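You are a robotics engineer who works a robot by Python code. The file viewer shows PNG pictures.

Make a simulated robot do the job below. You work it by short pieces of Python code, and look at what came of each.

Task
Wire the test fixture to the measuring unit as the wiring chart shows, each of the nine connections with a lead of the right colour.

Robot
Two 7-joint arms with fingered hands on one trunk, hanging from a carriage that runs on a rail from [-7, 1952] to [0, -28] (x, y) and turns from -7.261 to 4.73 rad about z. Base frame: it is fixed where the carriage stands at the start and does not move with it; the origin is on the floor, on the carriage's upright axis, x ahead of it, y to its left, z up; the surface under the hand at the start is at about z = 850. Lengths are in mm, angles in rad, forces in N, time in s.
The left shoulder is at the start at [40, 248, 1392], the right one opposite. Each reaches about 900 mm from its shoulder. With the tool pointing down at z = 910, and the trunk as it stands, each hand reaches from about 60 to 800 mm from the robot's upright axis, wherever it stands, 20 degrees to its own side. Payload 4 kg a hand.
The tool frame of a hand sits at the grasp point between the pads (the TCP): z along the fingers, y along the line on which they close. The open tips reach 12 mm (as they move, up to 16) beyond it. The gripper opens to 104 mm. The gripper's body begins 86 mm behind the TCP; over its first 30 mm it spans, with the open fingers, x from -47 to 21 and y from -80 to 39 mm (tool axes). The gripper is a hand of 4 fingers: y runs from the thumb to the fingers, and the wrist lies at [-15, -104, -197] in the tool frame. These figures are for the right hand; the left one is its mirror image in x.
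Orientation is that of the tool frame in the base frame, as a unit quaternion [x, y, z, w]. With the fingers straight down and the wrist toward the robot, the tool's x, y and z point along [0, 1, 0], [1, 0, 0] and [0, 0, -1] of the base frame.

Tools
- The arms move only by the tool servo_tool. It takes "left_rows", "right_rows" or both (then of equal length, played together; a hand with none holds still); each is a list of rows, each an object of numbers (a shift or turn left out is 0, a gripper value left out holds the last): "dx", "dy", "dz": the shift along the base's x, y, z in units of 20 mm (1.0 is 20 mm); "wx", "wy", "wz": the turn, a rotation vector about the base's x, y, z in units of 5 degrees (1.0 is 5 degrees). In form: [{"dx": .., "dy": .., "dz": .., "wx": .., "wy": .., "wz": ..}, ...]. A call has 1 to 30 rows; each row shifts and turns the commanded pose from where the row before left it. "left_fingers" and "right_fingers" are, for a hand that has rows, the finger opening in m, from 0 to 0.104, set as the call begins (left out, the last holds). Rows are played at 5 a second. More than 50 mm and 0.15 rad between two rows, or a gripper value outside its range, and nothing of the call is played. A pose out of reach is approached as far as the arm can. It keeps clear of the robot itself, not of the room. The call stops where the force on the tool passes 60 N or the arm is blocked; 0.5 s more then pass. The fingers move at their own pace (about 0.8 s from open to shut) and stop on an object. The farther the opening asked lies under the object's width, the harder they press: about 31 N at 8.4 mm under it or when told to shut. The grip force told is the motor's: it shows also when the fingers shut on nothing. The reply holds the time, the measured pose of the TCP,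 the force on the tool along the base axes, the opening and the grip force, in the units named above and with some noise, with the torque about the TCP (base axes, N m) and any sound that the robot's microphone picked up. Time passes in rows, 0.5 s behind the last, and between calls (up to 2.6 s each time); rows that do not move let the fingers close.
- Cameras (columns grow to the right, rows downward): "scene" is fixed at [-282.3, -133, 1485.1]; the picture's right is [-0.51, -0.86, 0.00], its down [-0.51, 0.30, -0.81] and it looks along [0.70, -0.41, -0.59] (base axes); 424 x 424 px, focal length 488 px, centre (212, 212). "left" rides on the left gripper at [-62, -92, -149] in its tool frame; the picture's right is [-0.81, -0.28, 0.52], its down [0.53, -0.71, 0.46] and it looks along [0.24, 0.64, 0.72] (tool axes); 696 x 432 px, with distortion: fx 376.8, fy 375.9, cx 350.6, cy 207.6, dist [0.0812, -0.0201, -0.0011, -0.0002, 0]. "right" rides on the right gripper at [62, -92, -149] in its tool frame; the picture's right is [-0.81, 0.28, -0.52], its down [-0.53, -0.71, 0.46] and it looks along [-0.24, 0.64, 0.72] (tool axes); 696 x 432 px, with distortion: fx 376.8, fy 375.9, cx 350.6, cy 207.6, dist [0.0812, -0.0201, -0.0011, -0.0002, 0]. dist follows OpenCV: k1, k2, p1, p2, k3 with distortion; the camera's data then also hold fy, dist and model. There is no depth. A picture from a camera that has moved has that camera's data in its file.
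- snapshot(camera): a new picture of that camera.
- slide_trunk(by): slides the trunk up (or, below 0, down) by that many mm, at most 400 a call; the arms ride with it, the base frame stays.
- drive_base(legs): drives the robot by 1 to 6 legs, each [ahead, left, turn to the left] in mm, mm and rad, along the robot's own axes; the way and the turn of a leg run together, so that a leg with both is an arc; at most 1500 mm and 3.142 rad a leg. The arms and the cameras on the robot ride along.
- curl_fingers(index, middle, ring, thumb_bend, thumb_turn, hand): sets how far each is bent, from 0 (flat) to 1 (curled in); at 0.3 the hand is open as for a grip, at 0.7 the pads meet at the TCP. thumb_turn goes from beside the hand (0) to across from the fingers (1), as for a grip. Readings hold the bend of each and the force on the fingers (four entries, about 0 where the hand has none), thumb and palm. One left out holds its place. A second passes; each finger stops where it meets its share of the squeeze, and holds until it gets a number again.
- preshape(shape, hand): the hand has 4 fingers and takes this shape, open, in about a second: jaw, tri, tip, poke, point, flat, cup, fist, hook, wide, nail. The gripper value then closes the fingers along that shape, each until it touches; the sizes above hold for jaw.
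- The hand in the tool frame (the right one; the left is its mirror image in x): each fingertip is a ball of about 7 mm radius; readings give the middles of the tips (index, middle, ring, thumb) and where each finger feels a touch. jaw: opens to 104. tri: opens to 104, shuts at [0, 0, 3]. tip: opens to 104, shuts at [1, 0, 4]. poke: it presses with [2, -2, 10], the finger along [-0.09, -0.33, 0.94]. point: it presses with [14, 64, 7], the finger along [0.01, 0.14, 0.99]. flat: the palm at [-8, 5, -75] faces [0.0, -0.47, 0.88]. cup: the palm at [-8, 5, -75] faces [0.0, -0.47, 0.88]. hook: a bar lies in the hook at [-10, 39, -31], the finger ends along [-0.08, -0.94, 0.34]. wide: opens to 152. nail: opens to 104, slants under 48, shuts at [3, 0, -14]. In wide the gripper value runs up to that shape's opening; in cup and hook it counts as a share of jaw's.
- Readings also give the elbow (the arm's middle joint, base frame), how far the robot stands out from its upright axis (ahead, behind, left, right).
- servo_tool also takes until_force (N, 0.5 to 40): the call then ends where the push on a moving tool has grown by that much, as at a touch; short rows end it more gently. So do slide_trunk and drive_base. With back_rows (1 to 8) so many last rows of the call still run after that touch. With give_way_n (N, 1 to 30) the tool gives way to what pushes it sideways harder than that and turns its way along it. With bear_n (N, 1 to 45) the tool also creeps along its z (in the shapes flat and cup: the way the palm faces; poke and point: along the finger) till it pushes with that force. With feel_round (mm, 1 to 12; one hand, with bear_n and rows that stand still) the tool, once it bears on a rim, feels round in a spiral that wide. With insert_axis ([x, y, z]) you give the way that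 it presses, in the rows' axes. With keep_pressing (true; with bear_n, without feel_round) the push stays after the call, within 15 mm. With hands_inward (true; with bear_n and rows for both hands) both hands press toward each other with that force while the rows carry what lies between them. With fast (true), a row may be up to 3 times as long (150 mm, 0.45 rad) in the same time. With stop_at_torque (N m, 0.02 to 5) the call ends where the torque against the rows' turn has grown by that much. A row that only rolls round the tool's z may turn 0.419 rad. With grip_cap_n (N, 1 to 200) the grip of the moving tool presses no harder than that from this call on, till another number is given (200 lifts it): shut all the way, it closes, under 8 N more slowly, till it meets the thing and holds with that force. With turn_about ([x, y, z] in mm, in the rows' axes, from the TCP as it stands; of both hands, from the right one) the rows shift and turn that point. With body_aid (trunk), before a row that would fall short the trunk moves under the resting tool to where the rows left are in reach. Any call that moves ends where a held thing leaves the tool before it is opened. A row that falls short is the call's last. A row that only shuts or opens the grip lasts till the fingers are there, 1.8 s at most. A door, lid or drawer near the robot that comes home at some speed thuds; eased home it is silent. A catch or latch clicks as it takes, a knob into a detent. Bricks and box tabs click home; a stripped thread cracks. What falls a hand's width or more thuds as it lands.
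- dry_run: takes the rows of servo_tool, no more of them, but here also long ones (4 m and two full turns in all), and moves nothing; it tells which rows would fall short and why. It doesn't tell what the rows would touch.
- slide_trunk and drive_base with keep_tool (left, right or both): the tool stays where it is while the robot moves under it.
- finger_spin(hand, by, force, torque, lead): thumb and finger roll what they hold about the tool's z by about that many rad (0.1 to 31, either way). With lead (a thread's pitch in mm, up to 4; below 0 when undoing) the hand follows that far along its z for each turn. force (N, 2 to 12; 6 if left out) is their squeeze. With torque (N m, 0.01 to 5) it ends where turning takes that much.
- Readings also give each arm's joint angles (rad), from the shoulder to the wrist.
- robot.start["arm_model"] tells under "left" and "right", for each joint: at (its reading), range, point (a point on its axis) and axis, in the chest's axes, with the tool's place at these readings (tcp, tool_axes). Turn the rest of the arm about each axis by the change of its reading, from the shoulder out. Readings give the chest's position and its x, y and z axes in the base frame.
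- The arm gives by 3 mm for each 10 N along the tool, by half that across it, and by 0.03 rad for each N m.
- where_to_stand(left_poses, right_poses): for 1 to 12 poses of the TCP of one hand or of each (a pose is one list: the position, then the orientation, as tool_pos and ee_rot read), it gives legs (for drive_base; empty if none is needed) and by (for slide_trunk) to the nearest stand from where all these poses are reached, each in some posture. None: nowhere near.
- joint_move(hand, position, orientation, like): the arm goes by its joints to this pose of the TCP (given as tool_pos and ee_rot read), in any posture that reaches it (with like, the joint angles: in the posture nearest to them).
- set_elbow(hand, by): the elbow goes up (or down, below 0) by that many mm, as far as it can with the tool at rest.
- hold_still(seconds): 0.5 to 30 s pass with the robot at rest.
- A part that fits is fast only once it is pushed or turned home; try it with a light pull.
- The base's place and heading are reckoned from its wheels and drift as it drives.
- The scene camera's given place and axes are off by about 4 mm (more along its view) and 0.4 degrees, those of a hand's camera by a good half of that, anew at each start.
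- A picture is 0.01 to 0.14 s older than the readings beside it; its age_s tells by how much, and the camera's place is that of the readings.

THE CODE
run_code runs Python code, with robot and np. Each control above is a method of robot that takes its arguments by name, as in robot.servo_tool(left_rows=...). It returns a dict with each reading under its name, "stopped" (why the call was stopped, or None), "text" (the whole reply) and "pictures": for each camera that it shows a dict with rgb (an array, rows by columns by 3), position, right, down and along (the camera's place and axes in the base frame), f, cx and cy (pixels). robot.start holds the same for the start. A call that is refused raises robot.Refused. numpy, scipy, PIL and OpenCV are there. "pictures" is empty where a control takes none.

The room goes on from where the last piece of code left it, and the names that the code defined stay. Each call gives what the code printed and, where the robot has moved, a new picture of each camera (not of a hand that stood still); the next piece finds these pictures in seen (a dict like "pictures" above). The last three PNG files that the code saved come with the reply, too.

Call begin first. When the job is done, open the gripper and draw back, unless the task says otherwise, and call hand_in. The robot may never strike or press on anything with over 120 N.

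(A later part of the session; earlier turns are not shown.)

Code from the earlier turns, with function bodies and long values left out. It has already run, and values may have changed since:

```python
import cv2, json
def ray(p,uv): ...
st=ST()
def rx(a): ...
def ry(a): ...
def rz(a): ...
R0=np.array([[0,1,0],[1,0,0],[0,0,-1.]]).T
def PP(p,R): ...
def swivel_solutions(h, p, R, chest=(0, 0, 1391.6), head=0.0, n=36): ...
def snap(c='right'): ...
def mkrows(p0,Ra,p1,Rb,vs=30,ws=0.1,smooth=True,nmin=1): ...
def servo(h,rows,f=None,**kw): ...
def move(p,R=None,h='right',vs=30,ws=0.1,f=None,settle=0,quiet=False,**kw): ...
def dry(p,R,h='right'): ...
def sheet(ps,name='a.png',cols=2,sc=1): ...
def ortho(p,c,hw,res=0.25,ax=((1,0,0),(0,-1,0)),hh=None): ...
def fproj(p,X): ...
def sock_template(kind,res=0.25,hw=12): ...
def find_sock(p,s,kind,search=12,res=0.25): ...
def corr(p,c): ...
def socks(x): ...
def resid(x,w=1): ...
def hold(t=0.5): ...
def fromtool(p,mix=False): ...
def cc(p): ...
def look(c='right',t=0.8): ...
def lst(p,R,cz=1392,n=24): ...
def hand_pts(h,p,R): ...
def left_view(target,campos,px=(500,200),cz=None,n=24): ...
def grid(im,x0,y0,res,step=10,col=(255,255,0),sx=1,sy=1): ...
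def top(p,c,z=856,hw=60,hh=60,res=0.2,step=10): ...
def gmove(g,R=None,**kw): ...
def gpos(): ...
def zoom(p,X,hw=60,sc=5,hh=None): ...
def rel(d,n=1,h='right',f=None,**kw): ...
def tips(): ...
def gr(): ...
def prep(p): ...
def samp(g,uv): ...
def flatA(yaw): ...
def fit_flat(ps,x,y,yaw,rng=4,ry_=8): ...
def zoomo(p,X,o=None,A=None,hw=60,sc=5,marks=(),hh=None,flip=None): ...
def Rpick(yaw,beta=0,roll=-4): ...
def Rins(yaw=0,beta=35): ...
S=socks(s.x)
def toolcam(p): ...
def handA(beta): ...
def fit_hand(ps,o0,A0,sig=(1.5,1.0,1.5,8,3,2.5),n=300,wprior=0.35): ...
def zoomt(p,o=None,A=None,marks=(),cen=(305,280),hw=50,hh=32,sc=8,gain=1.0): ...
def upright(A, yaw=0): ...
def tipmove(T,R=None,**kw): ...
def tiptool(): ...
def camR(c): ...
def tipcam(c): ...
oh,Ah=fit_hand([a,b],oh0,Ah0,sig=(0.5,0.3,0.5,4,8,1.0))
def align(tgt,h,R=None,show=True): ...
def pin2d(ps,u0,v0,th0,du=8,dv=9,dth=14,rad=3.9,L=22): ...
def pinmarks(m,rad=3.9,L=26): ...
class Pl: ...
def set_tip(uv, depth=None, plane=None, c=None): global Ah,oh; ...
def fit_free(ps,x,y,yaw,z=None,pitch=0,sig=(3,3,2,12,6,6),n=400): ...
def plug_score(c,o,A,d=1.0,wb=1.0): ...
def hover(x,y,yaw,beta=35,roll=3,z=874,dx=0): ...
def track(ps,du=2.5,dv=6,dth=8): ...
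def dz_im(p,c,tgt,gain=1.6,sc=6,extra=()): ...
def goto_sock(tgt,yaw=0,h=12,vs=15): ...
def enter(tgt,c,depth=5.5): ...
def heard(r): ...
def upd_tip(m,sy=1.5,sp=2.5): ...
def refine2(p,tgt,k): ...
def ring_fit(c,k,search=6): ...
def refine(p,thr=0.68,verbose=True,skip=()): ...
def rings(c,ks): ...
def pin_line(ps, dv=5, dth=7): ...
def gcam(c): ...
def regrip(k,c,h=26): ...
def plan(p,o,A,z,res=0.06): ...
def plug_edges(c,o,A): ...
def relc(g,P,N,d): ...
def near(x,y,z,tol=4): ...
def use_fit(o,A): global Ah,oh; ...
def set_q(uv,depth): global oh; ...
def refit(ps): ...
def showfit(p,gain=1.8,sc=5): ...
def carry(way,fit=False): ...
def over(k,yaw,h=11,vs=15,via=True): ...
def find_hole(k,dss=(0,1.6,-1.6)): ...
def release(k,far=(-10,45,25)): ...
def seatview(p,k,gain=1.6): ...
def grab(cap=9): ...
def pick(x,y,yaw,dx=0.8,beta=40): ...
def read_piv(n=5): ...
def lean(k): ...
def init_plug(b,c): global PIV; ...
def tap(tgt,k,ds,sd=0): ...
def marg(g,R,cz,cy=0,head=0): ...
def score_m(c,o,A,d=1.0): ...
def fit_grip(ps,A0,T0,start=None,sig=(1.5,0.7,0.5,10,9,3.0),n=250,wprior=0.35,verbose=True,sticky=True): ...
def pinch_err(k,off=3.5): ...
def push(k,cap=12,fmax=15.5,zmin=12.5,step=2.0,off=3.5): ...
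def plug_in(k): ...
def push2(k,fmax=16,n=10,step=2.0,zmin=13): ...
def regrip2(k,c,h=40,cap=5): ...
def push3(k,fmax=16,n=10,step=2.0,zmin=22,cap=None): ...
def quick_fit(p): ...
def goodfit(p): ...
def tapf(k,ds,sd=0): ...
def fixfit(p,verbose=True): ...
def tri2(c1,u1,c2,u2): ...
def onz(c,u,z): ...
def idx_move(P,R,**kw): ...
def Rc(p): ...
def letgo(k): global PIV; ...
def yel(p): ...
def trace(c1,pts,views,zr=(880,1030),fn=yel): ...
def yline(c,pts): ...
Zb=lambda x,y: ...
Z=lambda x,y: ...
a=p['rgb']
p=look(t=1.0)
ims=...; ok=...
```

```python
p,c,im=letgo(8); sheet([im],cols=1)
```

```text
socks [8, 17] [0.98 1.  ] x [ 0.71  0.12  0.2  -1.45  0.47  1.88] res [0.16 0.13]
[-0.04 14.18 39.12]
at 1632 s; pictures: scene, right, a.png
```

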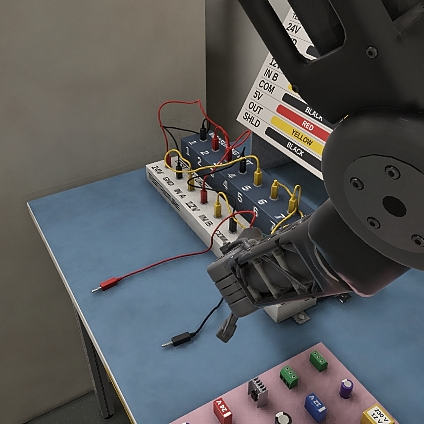

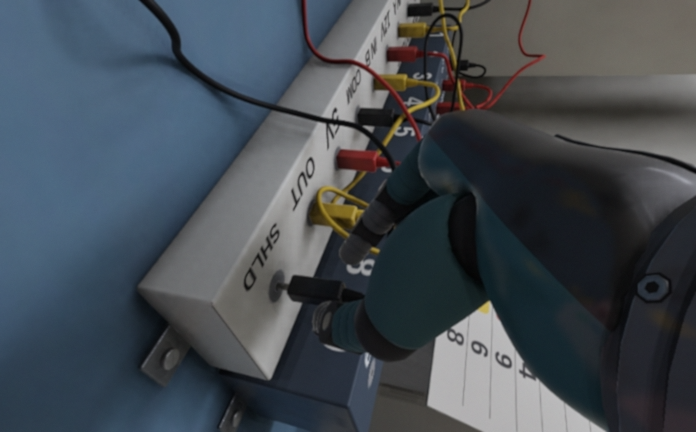

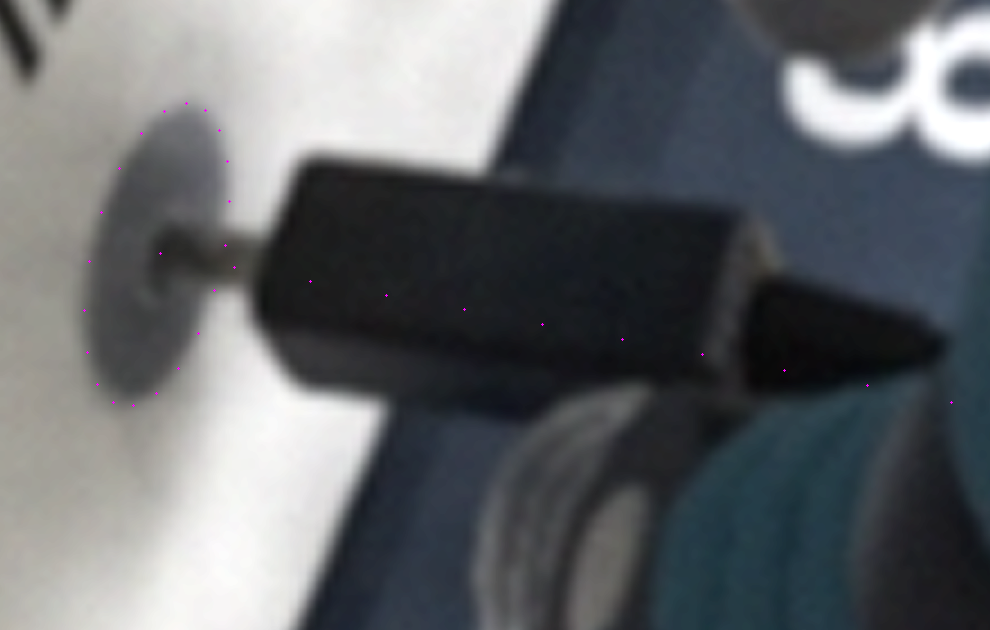

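```python
a,b=regrip2(8,c,h=43.5)
ok,ims=push3(8,n=10,cap=7,fmax=16,zmin=25); sheet([zoomt(b,gain=1.8,cen=(305,278),sc=4)]+ims,cols=3)
```

```text
regrip off [-0.09 10.63  1.17] [8, 17]
 regrip off [ 1.04 -2.14 -1.1 ] [0.09, 0.13, 0.0]
open 2.3 grip 3.1 [3.0, 0.0, 0.1, 0.0, 2.1, 0.0] tips [1.8 6.3 4.5] [ -8.3  -4.5 -52.7] [  0.4 -10.7   2.9] [[2.3, 2.3, 7.6], None, None, [-1.3, -5.0, 4.7]] F [0.39, 0.1, 0.32]
push3 True 
(-0,3,43): F [0.87 0.42 3.36] tips [2.8 4.6 4.4] [ 1.4 -8.3  2.9] ff [5.5 2.8] 
(0,4,42): F [0.81 2.03 8.22] tips [1.8 2.  3.5] [ 0.5 -7.   2.9] ff [8.8 3.6] 
(1,3,41): F [ 0.72  2.68 10.36] tips [1.8 2.  3.5] [ 0.5 -7.   2.9] ff [10.7  4.4] 
(0,6,40): F [ 0.77  2.4  11.08] tips [1.8 2.  3.5] [-1.2 -7.   1.9] ff [11.8  4.8] 
(1,5,37): F [1.1  3.1  9.68] tips [1.8 2.  3.5] [-1.2 -7.   1.9] ff [10.6  4.4] 
(0,5,36): F [0.58 2.68 9.37] tips [1.8 2.  3.5] [-1.2 -7.   1.9] ff [11.2  4.2]['heard: snap'] seat 15.4
open 0.1 grip 5.1 [14.7, 0.1, 0.1, 0.0, 5.7, 0.0] tips [1.8 1.7 2.5] [ -7.5  -3.1 -54.4] [-1.2 -7.   1.9] [[3.8, 0.8, 6.2], None, None, [-0.2, -4.7, 7.7]] F [0.59, 4.03, 15.38]
at 1647 s; pictures: scene, right, a.png
```

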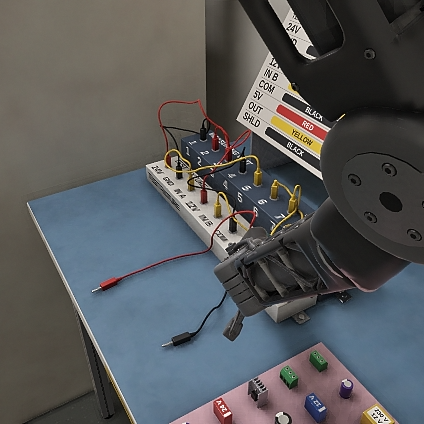

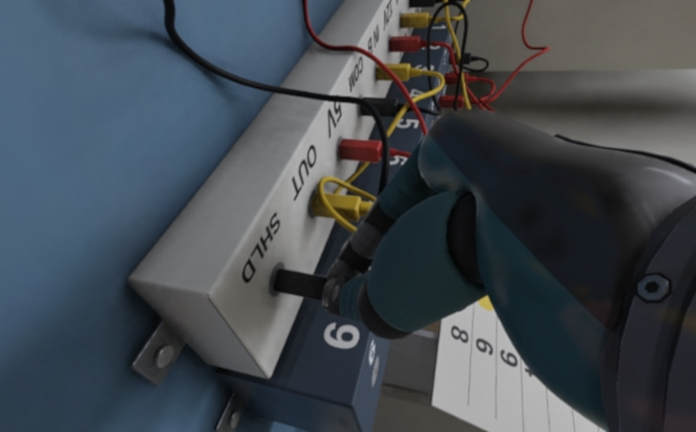

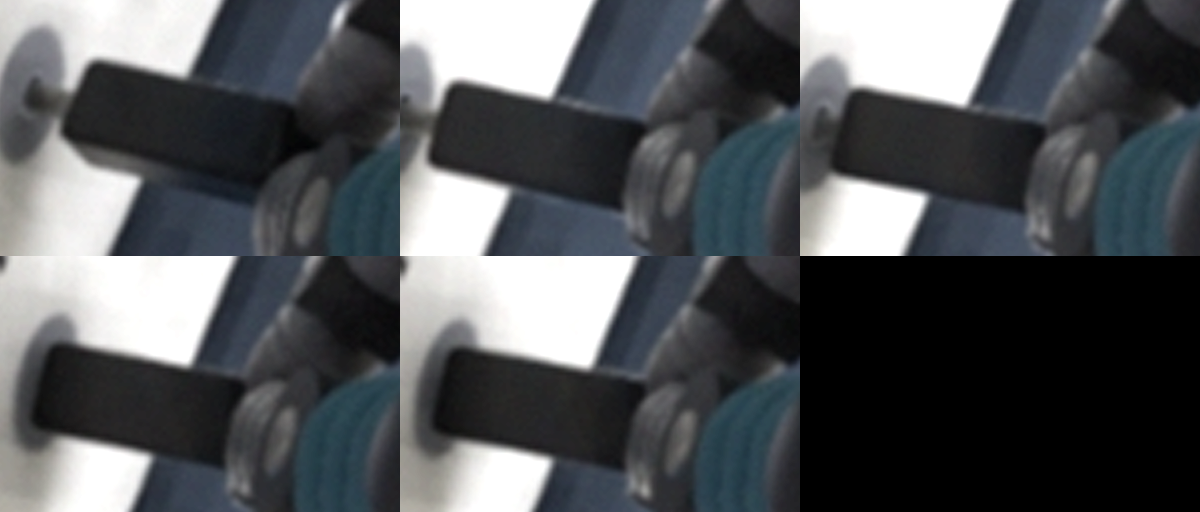

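```python
r=rel((0,0,4),2)
p=release(8,far=(0,45,30)); a=seatview(p,8)
r=gmove((190,-400,1010),rx(-12)@R0,quiet=True,until_force=4)
r=gmove((180,-380,945),Rpick(-5,24,0),f=0.019,quiet=True,until_force=4); b=look()
v,o,A,sc=fit_flat([b],188,-349,-10,rng=8,ry_=22); print(v,sc)
sheet([a,zoomo(b,o,o,A,hw=60,hh=40,sc=4,),top(b,(190,-380),hw=80,hh=70,res=0.4)],cols=3)
```

```text
[ 183.97 -349.71   -9.07] 23.924976023556667
at 1663 s; pictures: scene, right, a.png
```

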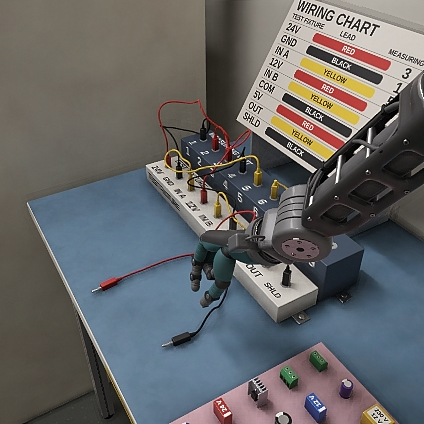

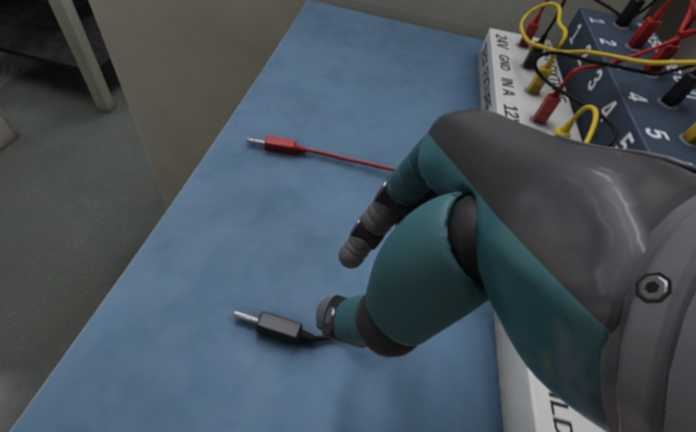

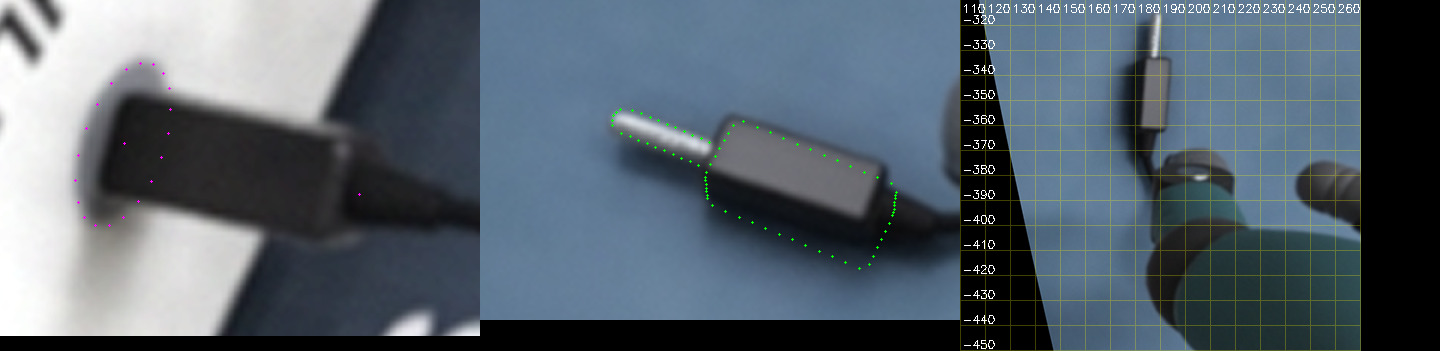

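```python
ok,ims=pick(185.5,-348.5,-4,dx=1.2); print(ok)
sheet(ims,cols=2)
```

```text
plug [ 183.45 -348.81   -8.34] score 18.0 shift [ -1.72   0.47 -18.3 ] gpos [ 186.53 -350.2   874.54] gcam [ 186.03 -351.73  873.8 ]
open 19.7 grip 0.2 [5.2, 0.0, 0.0, 0.0, 0.0, 0.0] tips [ 0.8 16.   4. ] [ -7.5  -4.1 -46.6] [ -0.6 -17.    2.4] [[-4.2, 15.9, 10.8], None, None, None] F [-0.04, -0.18, 2.85]
down [ 185.84 -351.94  859.3 ] drift [ 1.02 -2.21]
shut [ 186.74 -352.44  859.5 ] [10.4, 0.1, 0.0, 0.0, 6.2, 0.0]
open 0.1 grip 4.7 [5.8, 0.1, 0.0, 0.1, 5.7, 0.1] tips [ 1.1 11.   5.5] [ -8.   -2.4 -55.1] [  0.2 -12.2   4. ] [[1.2, 6.0, 5.2], None, None, [-0.6, -6.7, 4.6]] F [0.02, 0.25, -0.05]
fit [-19.8 -19.8 -19.2 -19.8] [ 1.48 -0.33  0.1  -0.32 -0.69 -1.48] depth 206.7 [273.09 276.97] beta 40.5 yaw -1.5
pinch 19.8 from the front [ 0.3  -0.92  3.5 ]
fit [-27.7 -27.7 -24.5 -24.6] [ 1.44  0.31 -0.07 -2.84 -6.05 -2.12] depth 209.9 [273.43 280.11] beta 45.8 yaw -2.1
True
at 1677 s; pictures: scene, right, a.png
```

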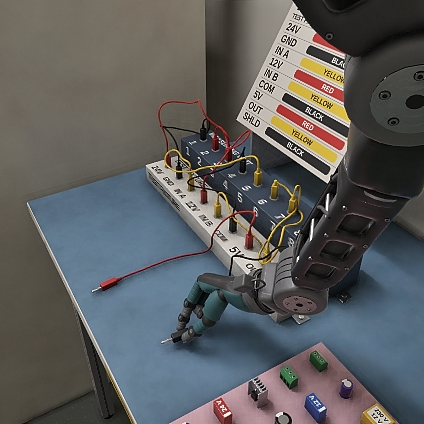

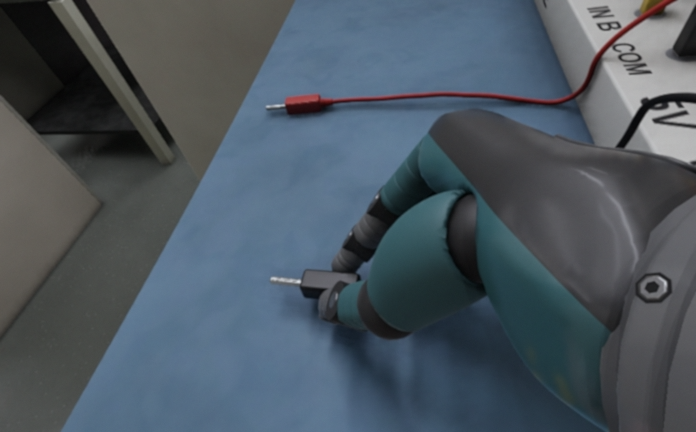

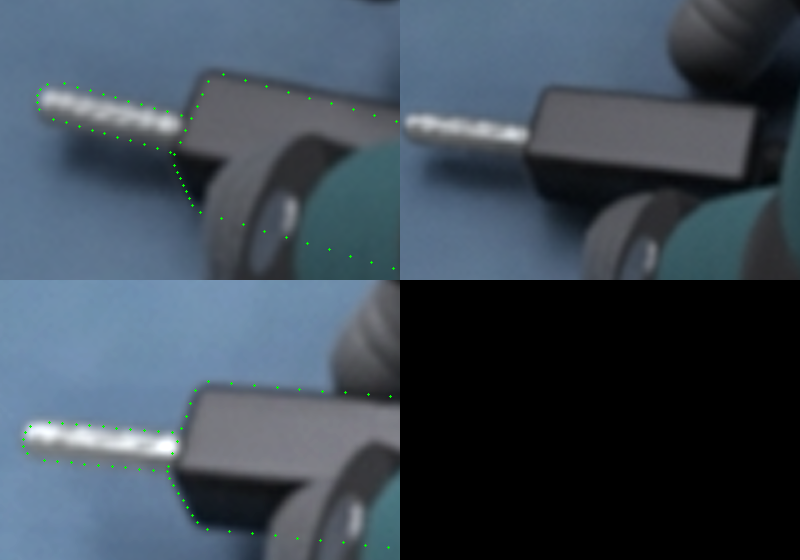

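```python
p=carry([((190,-365,915),rz(-4)@rx(15)@R0),((215,-400,980),rx(-20)@R0),((225,-480,1030),Rins(5,40))])
fixfit(p); Pl.iyaw=5; a=p['rgb']
r=tipmove((222,-590,995),upright(Ah,5),vs=12,quiet=True,until_force=2.5); p1=look(); gr()
p,c=over(16,5); l=snap('left'); fixfit(p); print(Pl.depth)
sheet([a,p1,showfit(p,1.4),zoomt({'rgb':l['rgb'][::-1,::-1].copy()},cen=(240,340),hw=130,hh=85,sc=2.5)])
```

```text
open 0.3 grip 4.5 [5.8, 0.0, 0.0, 0.0, 5.7, 0.0] tips [ 1.1 11.   5.5] [ -8.   -2.4 -55.1] [  0.2 -12.2   4. ] [[1.1, 5.2, 5.1], None, None, [-0.2, -6.7, 3.5]] F [0.09, -0.01, -0.12]
fit [-30.8 -31.2 -31.  -30.2] [ 1.33 -0.21  0.29 -8.17 -2.84 -2.25] depth 208.3 [271.66 279.09] beta 42.6 yaw -2.3
fit [-30.6 -30.1 -30.6 -30.4] [-0.08 -0.36 -0.07 -3.02  0.02 -4.13] depth 205.3 [271.58 279.14] beta 39.8 yaw -4.2
open 0.3 grip 3.7 [5.7, 0.0, 0.0, 0.1, 5.7, 0.0] tips [ 1.1 11.   5.5] [ -8.   -2.4 -55.1] [  0.2 -12.2   4. ] [[1.2, 6.2, 4.9], None, None, [-0.1, -5.5, 4.4]] F [-0.19, 0.09, -0.2]
open 0.3 grip 3.9 [5.8, 0.0, 0.0, 0.1, 5.8, 0.1] tips [ 1.1 11.   5.5] [ -8.   -2.4 -55.1] [  0.2 -12.2   4. ] [[0.9, 5.5, 5.3], None, None, [-0.2, -5.3, 4.3]] F [0.26, 0.27, -0.01]
socks [16, 17] [0.86 1.  ] x [ 0.78  0.24 -0.16  0.17  0.45 -0.98] res [0.09 0.1 ]
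fit [-29.4 -29.7 -29.3 -29. ] [ 1.43 -0.12 -0.19 -2.4  -4.74 -0.56] depth 209.4 [273.13 278.  ] beta 44.5 yaw -0.6
tip-target [ 4.38 -3.94 11.43] tilt 6.0
fit [-29.4 -29.5 -29.3 -29.7] [ 1.23 -0.29  0.1   1.92 -0.05 -3.09] depth 206.4 [269.9  277.87] beta 39.8 yaw -3.1
203.97760483183657
at 1695 s; pictures: scene, right, a.png
```

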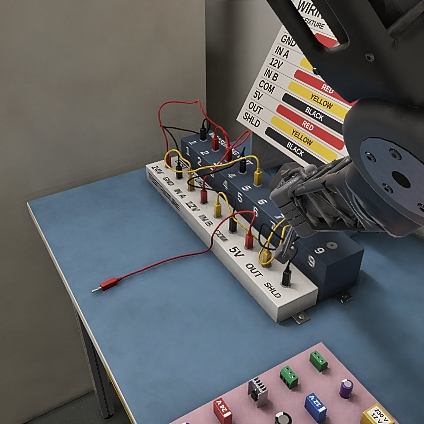

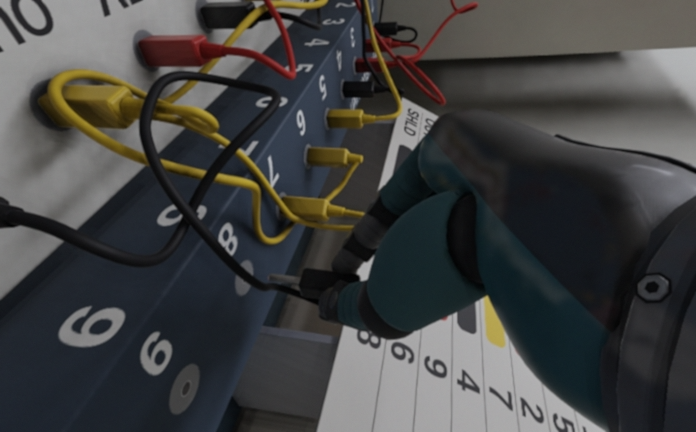

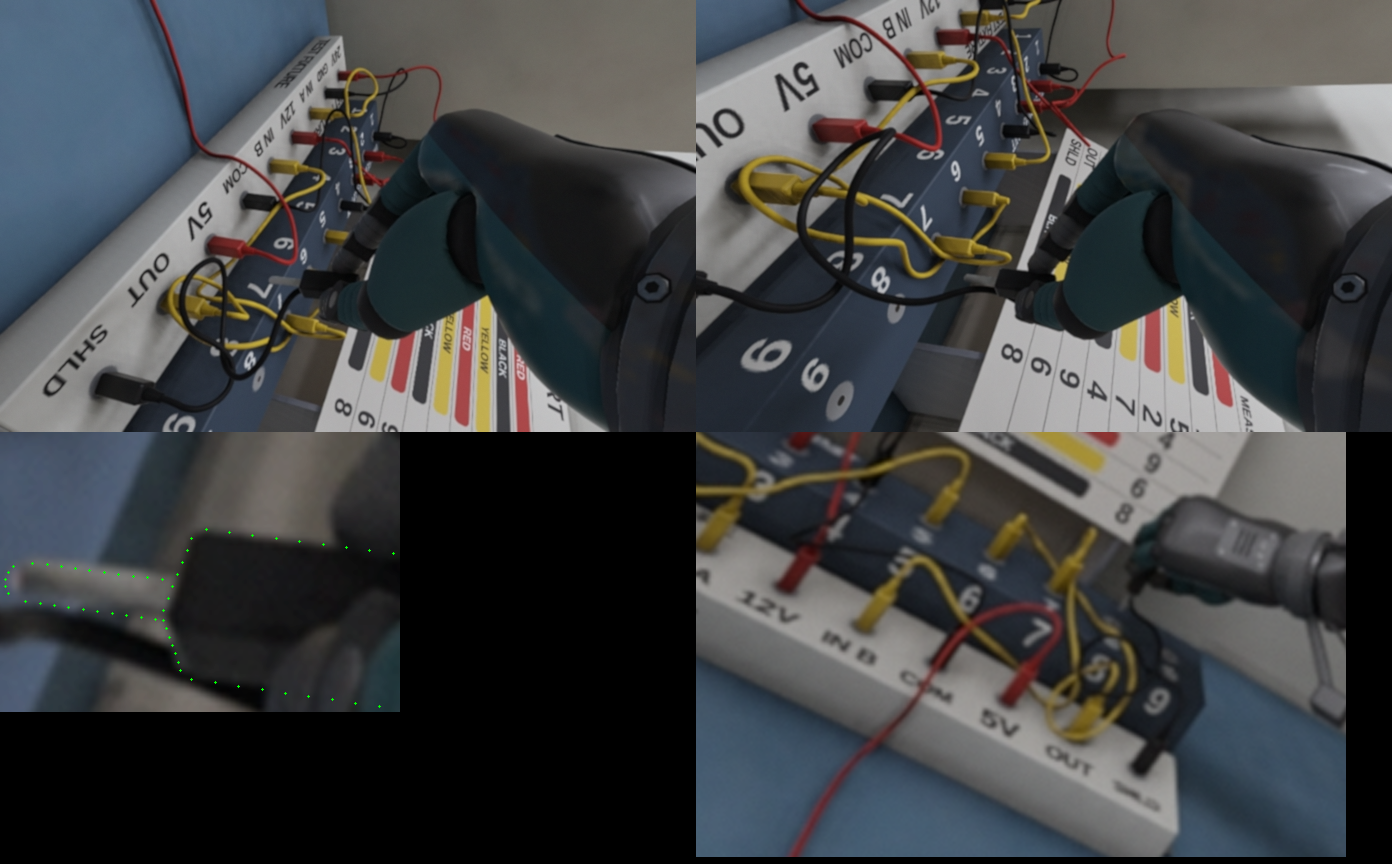

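```python
ls=[snap('left') for i in range(4)]; l=dict(ls[0]); l['rgb']=np.mean([q['rgb'] for q in ls],0).astype(np.uint8); cl=cc(l)
ul=fproj(cl,S[16]+[0,0,15])[0]
mk=[]
pts=[(300,296),(285,290),(268,286),(252,280),(235,268),(215,248)]
im=zoomt(l,gain=2.2,cen=ul,hw=40,hh=32,sc=10,marks=rings(cl,[16,17]))
cols=[(255,0,0),(0,255,0),(0,255,255),(255,255,0),(255,128,0),(255,255,255)]
for q,col in zip(pts,cols):
    d=ray(c,[q])[0]
    for t in range(150,241,10):
        X=c['position']+d*t; e=(fproj(cl,X)[0]-[ul[0]-40,ul[1]-32])*10
        cv2.circle(im,(int(e[0]),int(e[1])),3 if t==200 else 1,col,-1)
    print(q,c['position']+d*200-S[16],d)
sheet([im,zoomt(p,gain=2.2,cen=(265,270),hw=60,hh=48,sc=6.6,marks=pts)])
```

```text
(300, 296) [-2.47 -7.14 29.97] [ 0.52 -0.79 -0.33]
(285, 290) [-2.31 -3.7  22.52] [ 0.52 -0.77 -0.37]
(268, 286) [-3.4  -0.38 14.5 ] [ 0.52 -0.75 -0.41]
(252, 280) [-3.73  3.65  7.06] [ 0.52 -0.73 -0.44]
(235, 268) [-2.22  9.93 -0.95] [ 0.52 -0.7  -0.48]
(215, 248) [  1.28  19.62 -10.22] [ 0.54 -0.65 -0.53]
at 1695 s; pictures: a.png
```

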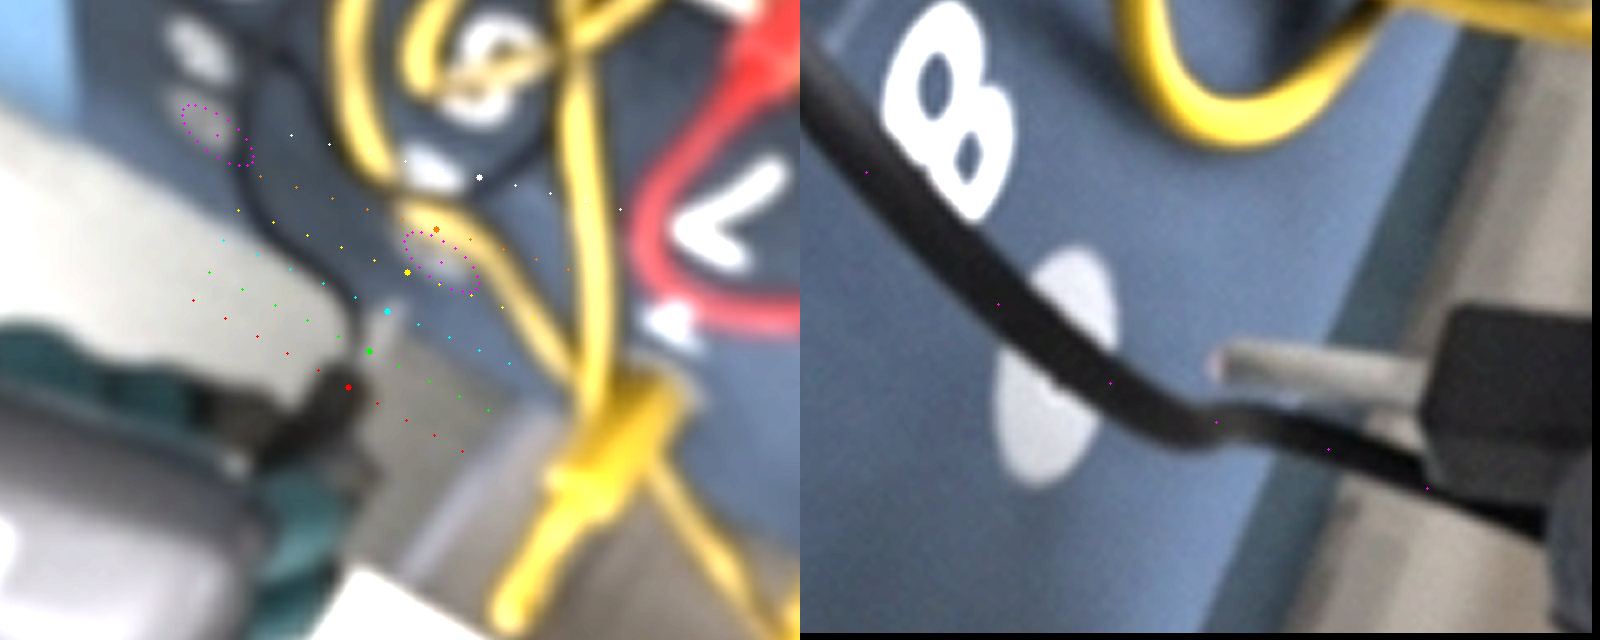

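```python
print(marg((229,-635,960),Rins(-20,40),1600))
r=tipmove(S[16]+[0,0,22],upright(Ah,5),vs=6,quiet=True,until_force=2.5)
r=tipmove(S[16]+[12,-5,18],upright(Ah,-20),vs=5,ws=0.05,quiet=True,until_force=2.5); p1=look(); gr()
r=tipmove(S[16]+[0,0,12],upright(Ah,-18),vs=5,ws=0.05,quiet=True,until_force=2.5); p=look(); c,ob=refine(p); fixfit(p)
sheet([zoomt(p1,gain=2.2,cen=(275,275),hw=70,hh=50,sc=5),zoomt(p,*Pl.fit,gain=2.2,cen=(275,275),hw=70,hh=50,sc=5,marks=rings(c,[16]))])
```

```text
0.9048304876622342
open 0.3 grip 3.9 [5.7, 0.1, 0.0, 0.0, 5.7, 0.0] tips [ 1.1 11.   5.5] [ -8.   -2.4 -55.1] [  0.2 -12.2   4. ] [[1.0, 6.1, 4.9], None, None, [0.2, -5.8, 4.0]] F [-0.26, 0.04, -0.13]
socks [16, 17] [1. 1.] x [ 0.12  0.49 -0.03 -0.51 -0.05 -0.77] res [0.05 0.05]
fit [-25.8 -24.5 -25.8 -24.6] [ 1.13 -0.67  0.14 -4.59 -0.52 -2.24] depth 206.7 [270.45 277.97] beta 40.3 yaw -2.3
at 1702 s; pictures: scene, right, a.png
```

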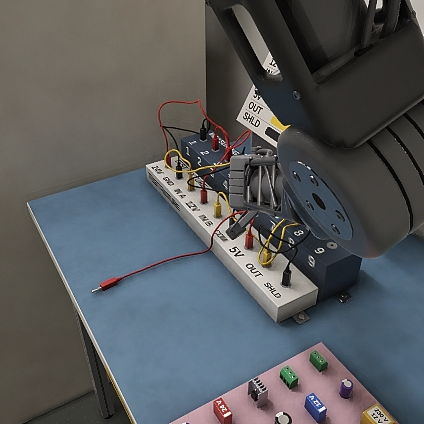

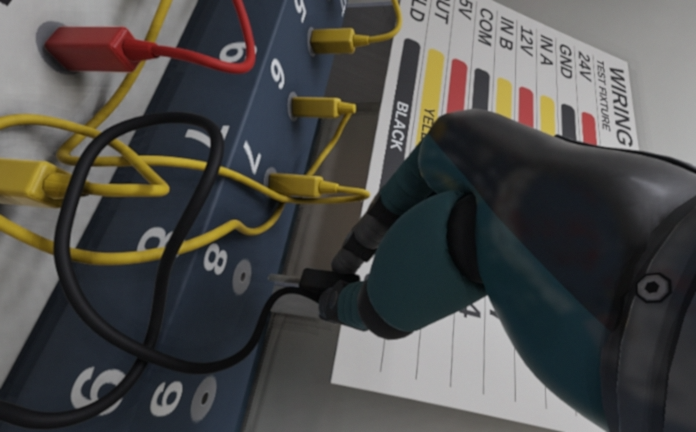

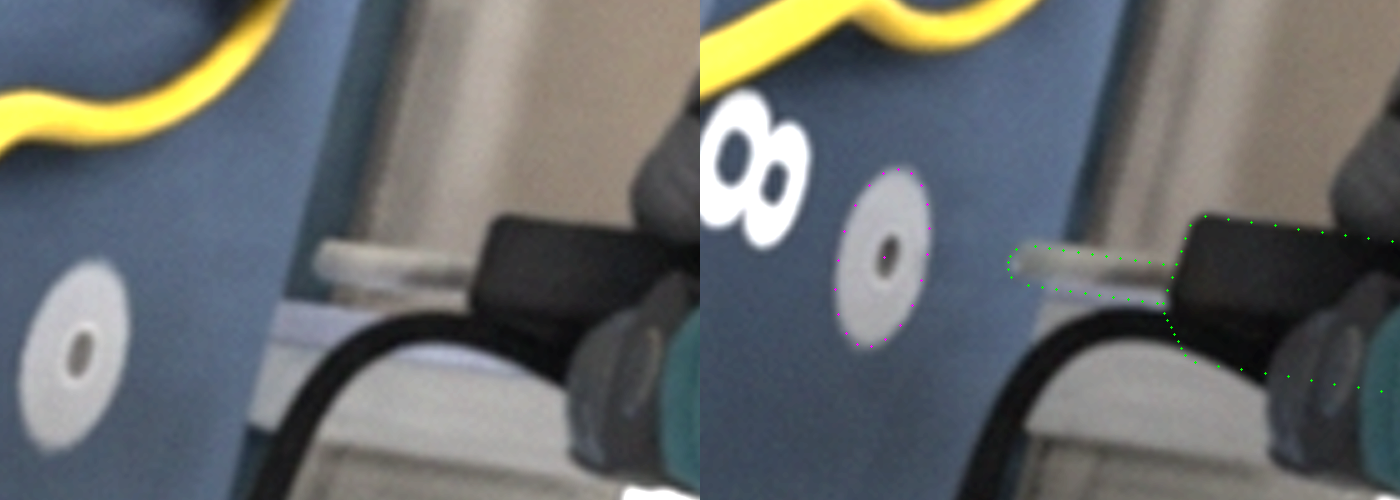

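```python
Pl.iyaw=-18
r=tipmove(S[16]+[0,0,10],upright(Ah,-18),vs=5,ws=0.05,quiet=True,until_force=2.5)
ok,ims=tapf(16,0.0); print(ok)
if ok:
    ok,im2=push(16,cap=10,zmin=27,fmax=9); ims+=im2
sheet(ims,cols=3,sc=1.3)
```

```text
e along -0.1 side 1.2 z 10.6 [16, 17]
   e along -0.4 side 0.1 z 3.5 [16, 17]
 tap ds 0.0 -> along 1.1 side -0.0 z -5.8 [0.01, 0.36, 0.51]
True
push False (0,0,33):2.0 (1,0,32):3.5 (1,-0,30):5.9 (1,-0,27):4.7 (0,-0,26):5.8
open 0.2 grip 9.3 [11.6, 0.0, 0.1, 0.0, 12.1, 0.0] tips [0.9 9.9 4.6] [ -7.8  -3.4 -58.9] [ -2.1 -11.2   3.7] [[0.3, 5.4, 5.3], None, None, [-0.7, -6.0, 3.8]] F [-0.32, 1.45, 5.77]
at 1713 s; pictures: scene, right, a.png
```

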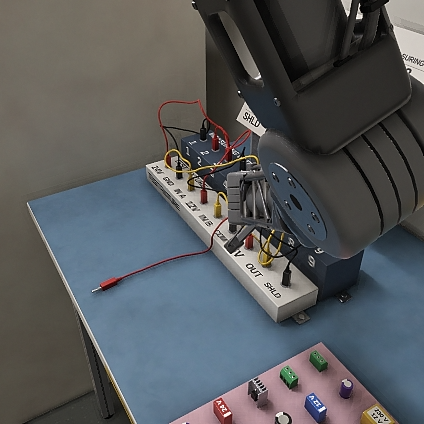

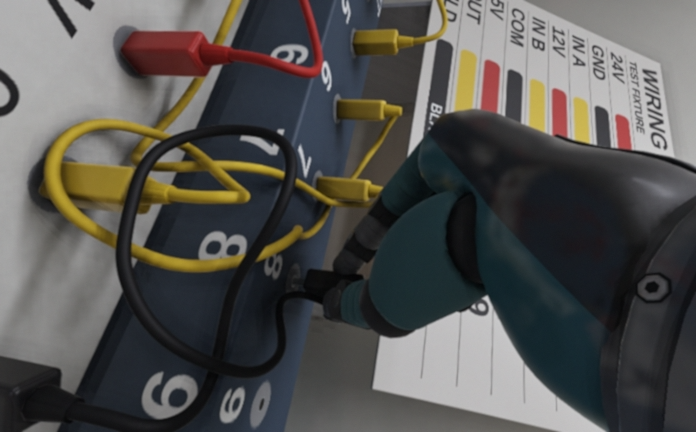

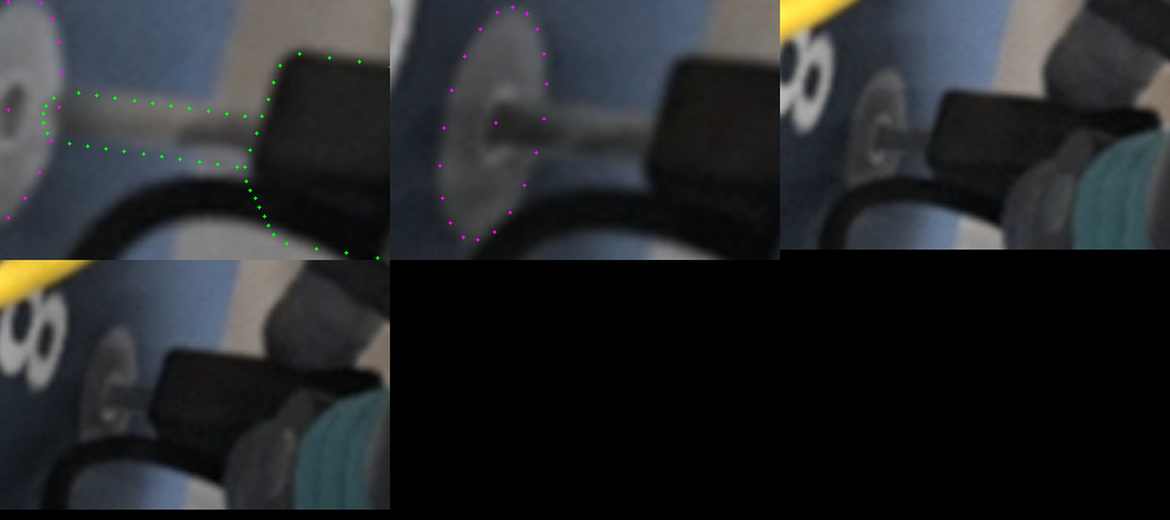

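```python
p,c,im=letgo(16)
r=rel((0,8,25),3,until_force=3)
r=gmove((212,-618,1005),Rins(25,38),vs=10,ws=0.06,quiet=True,until_force=3)
p2=look(); c2,ob=refine(p2,skip=(16,))
sheet([cv2.resize(im,None,fx=0.75,fy=0.75),zoomt(p2,gain=2.4,cen=fproj(c2,S[16]+[0,0,18])[0],hw=55,hh=35,sc=6.7,marks=rings(c2,[16]))])
```

```text
socks [17] [1.] x [-0.24 -0.2   0.03  0.28 -0.31  0.24] res [0.01]
[ 3.88 14.1  44.2 ]
socks [17] [1.] x [ 1.02  0.17  0.4  -0.05  1.49 -0.5 ] res [0.04]
at 1724 s; pictures: scene, right, a.png
```

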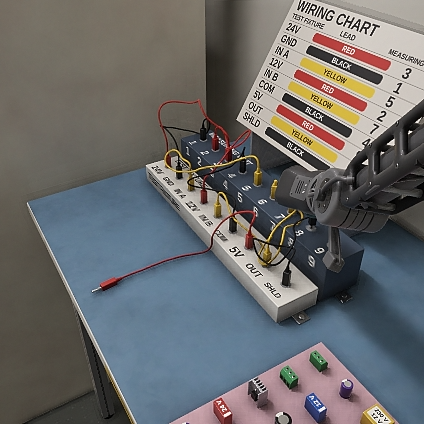

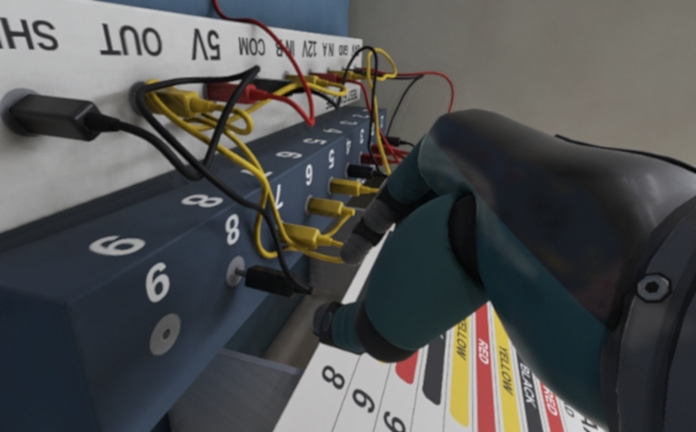

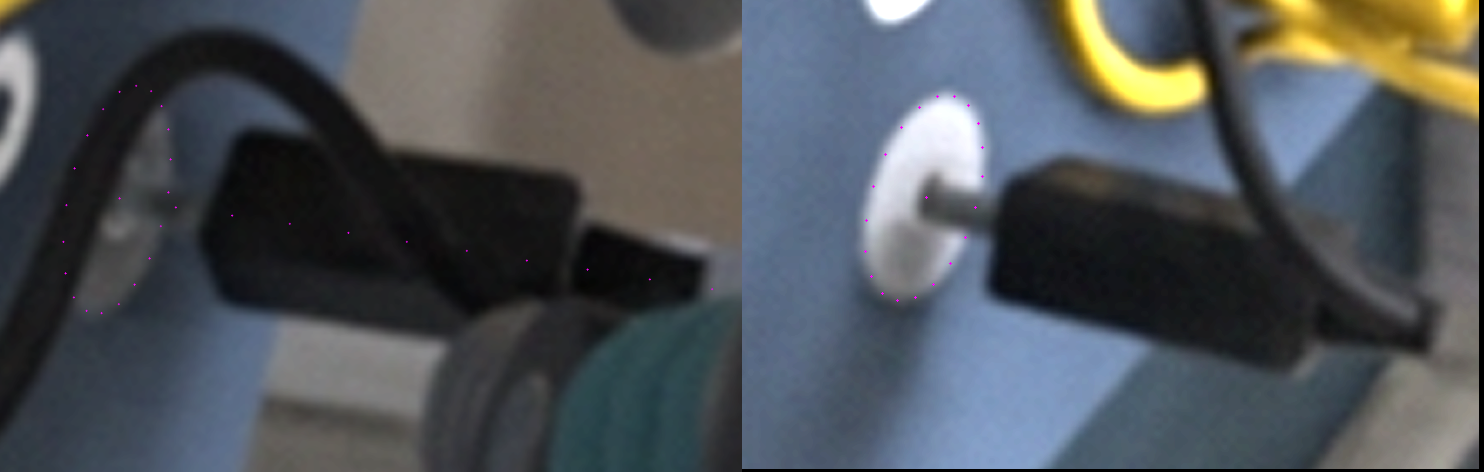

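```python
Pl.iyaw=12
r=gmove(S[16]+[-4,22,52],Rins(12,40),vs=8,ws=0.06,quiet=True,until_force=3)
p=look(); c,ob=refine(p)
a,b=regrip2(16,c,h=44)
ok,ims=push3(16,n=10,cap=7,fmax=16,zmin=25); sheet([zoomt(a,gain=2.2,cen=(305,278),sc=4),zoomt(b,gain=2.2,cen=(305,278),sc=4)]+ims,cols=3)
```

```text
socks [16, 17] [0.95 1.  ] x [ 0.24 -0.36 -0.36  0.97  0.02 -0.3 ] res [0.11 0.09]
 regrip off [-1.36 10.28 -0.25] [16, 17]
 regrip off [-0.4  -0.44  0.09] [-0.18, 0.02, 0.05]
open 0.1 grip 2.7 [2.5, 0.0, 0.1, 0.0, 1.7, 0.0] tips [ 1.  10.1  3.7] [ -9.7  -3.5 -52.9] [ 0.  -6.2  2. ] [[1.5, 5.7, 7.1], None, None, [0.5, -0.8, 7.7]] F [-0.28, 0.36, 0.51]
push3 False 
(-2,1,44): F [-0.01  0.49  3.3 ] tips [0.2 8.7 3.6] [ 0.1 -6.6  3.2] ff [3.8 2.1] 
(-2,2,43): F [-1.35  2.49  6.19] tips [0.2 8.7 3.6] [-0.3 -5.4  4.1] ff [5.3 3.7] 
(-2,2,42): F [-2.37  3.24 11.53] tips [0.2 8.7 3.6] [-0.3 -5.4  4.1] ff [7.5 5.7] 
(-2,2,42): F [-2.38  3.96 13.88] tips [0.2 8.7 3.6] [-0.3 -5.4  4.1] ff [9.9 6.2] 
(-1,2,41): F [-2.36  4.29 17.89] tips [0.2 8.7 3.6] [-1.3 -5.9  3.2] ff [12.4  7. ]
open 0.1 grip 5.4 [12.4, 0.0, 0.0, 0.0, 7.0, 0.1] tips [0.2 8.7 3.6] [ -9.4  -3.  -54.8] [-1.3 -5.9  3.2] [[1.9, 7.7, 8.4], None, None, [1.5, -3.2, 7.2]] F [-2.36, 4.29, 17.89]
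at 1739 s; pictures: scene, right, a.png
```

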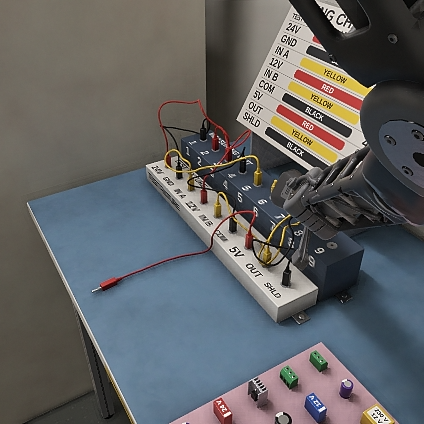

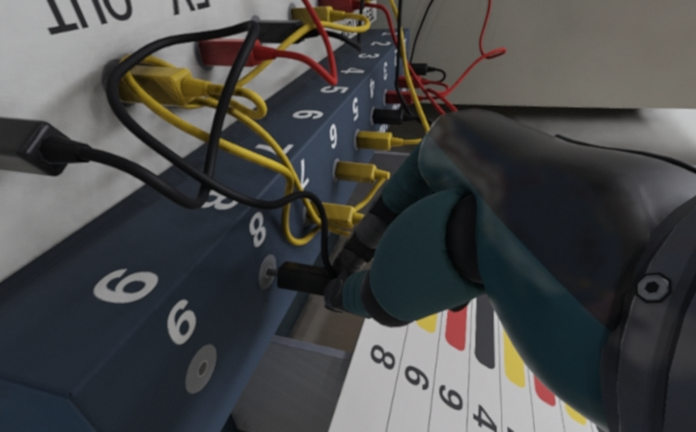

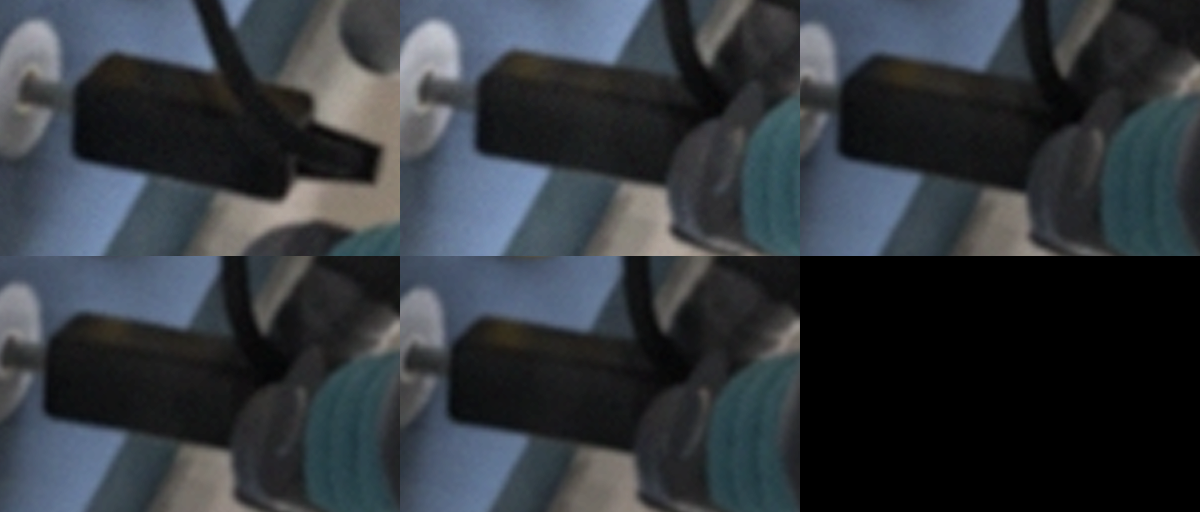

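```python
def relieve(k,n=8,ft=14):
    ims=[]; ok=False
    for i in range(n):
        F=np.array(st.r['right_mean force']); d=np.clip(F[:2]*0.45,-1.3,1.3); dz=float(np.clip((F[2]-ft)*0.4,-1.8,1.0))
        r=servo('right',[dict(dx=d[0]/40,dy=d[1]/40,dz=dz/40)]*2+[{}]*3); h=heard(r); e,p,nn=pinch_err(k,0); print(e,r['right_mean force'],np.array(r['right_finger forces'])[[0,4]],h)
        if i%2 or h: ims.append(zoomt(p,gain=2.2,cen=(300,278),sc=4))
        if any('snap' in x for x in h): ok=True; break
        if e[2]<28: break
    return ok,ims
ok,ims=relieve(16); sheet(ims,cols=3)
```

```text
[-2.1   3.42 40.87] [-0.97, 3.23, 14.91] [10.9  5.5] []
[-2.39  4.41 39.72] [-0.7, 1.78, 12.26] [9.1 4.2] []
[-2.98  5.51 39.38] [-0.66, 1.28, 11.41] [8.3 3.7] []
[-2.68  5.67 39.14] [-0.93, 0.68, 11.81] [8.1 4.5] []
[-2.69  6.36 38.64] [-1.33, 1.18, 14.29] [8.9 5.1] []
[-3.33  6.84 38.41] [-0.54, 0.3, 11.57] [7.9 3.3] []
[-4.35  7.49 37.32] [0.61, 0.27, 8.51] [7.  2.4] []
[-4.09  6.91 35.6 ] [0.38, 0.5, 8.43] [6.9 2.3] ['heard: snap']
at 1748 s; pictures: scene, right, a.png
```

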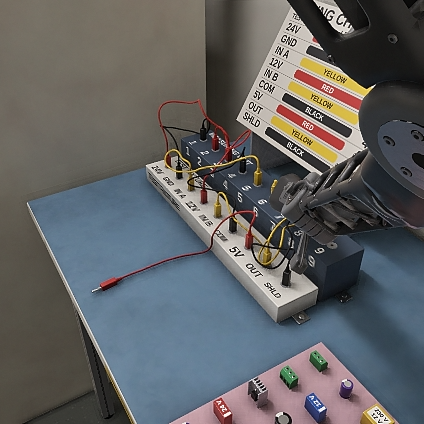

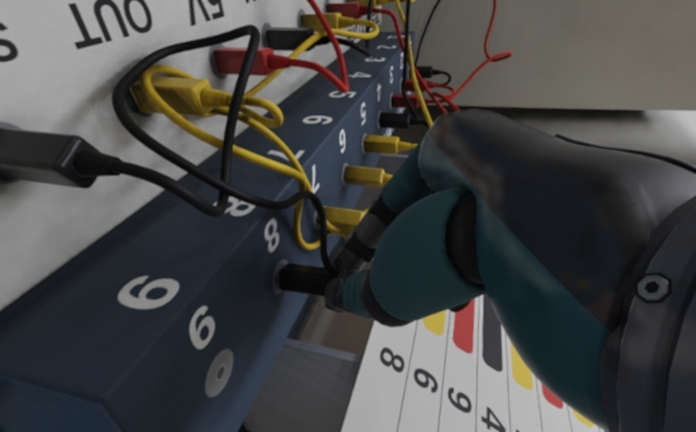

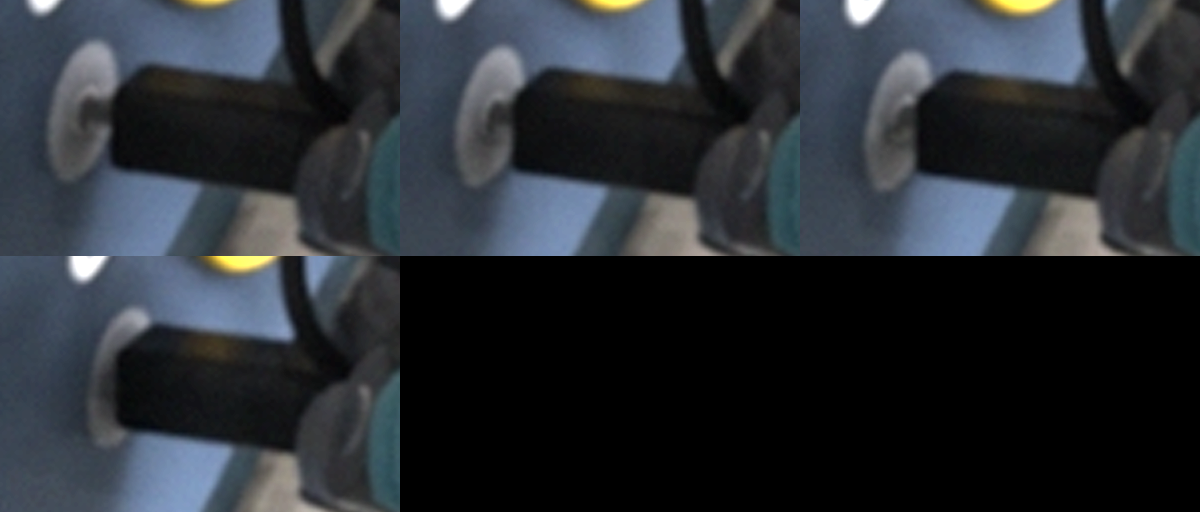

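```python
for j in range(3):
    r=servo('right',[dict(dz=-1.2/40)]*2+[{}]*3); F=r['right_mean force']; print(F,heard(r))
    if F[2]>12: break
r=rel((0,0,4),2)
p=release(16,far=(0,50,25)); a=seatview(p,16,gain=2.2)
r=rel((10,80,15),5,until_force=4); print(gpos()); p=look()
r=gmove((300,-390,1020),rx(-15)@R0,quiet=True,until_force=4)
r=gmove((338,-328,945),Rpick(0,15,0),f=0.019,quiet=True,until_force=4); b=look()
v,o,A,sc=fit_flat([b],353,-293,-8,rng=10,ry_=20); print(v,sc)
sheet([a,p['rgb'],zoomo(b,o,o,A,hw=60,hh=40,sc=4),top(b,(345,-320),hw=80,hh=70,res=0.4)])
```

```text
[-0.44, 0.86, 11.51] []
[-0.74, 1.19, 13.55] []
[ 220.12 -477.23 1032.61]
[ 363.72 -293.18    4.43] 26.08078538237529
at 1774 s; pictures: scene, right, a.png
```

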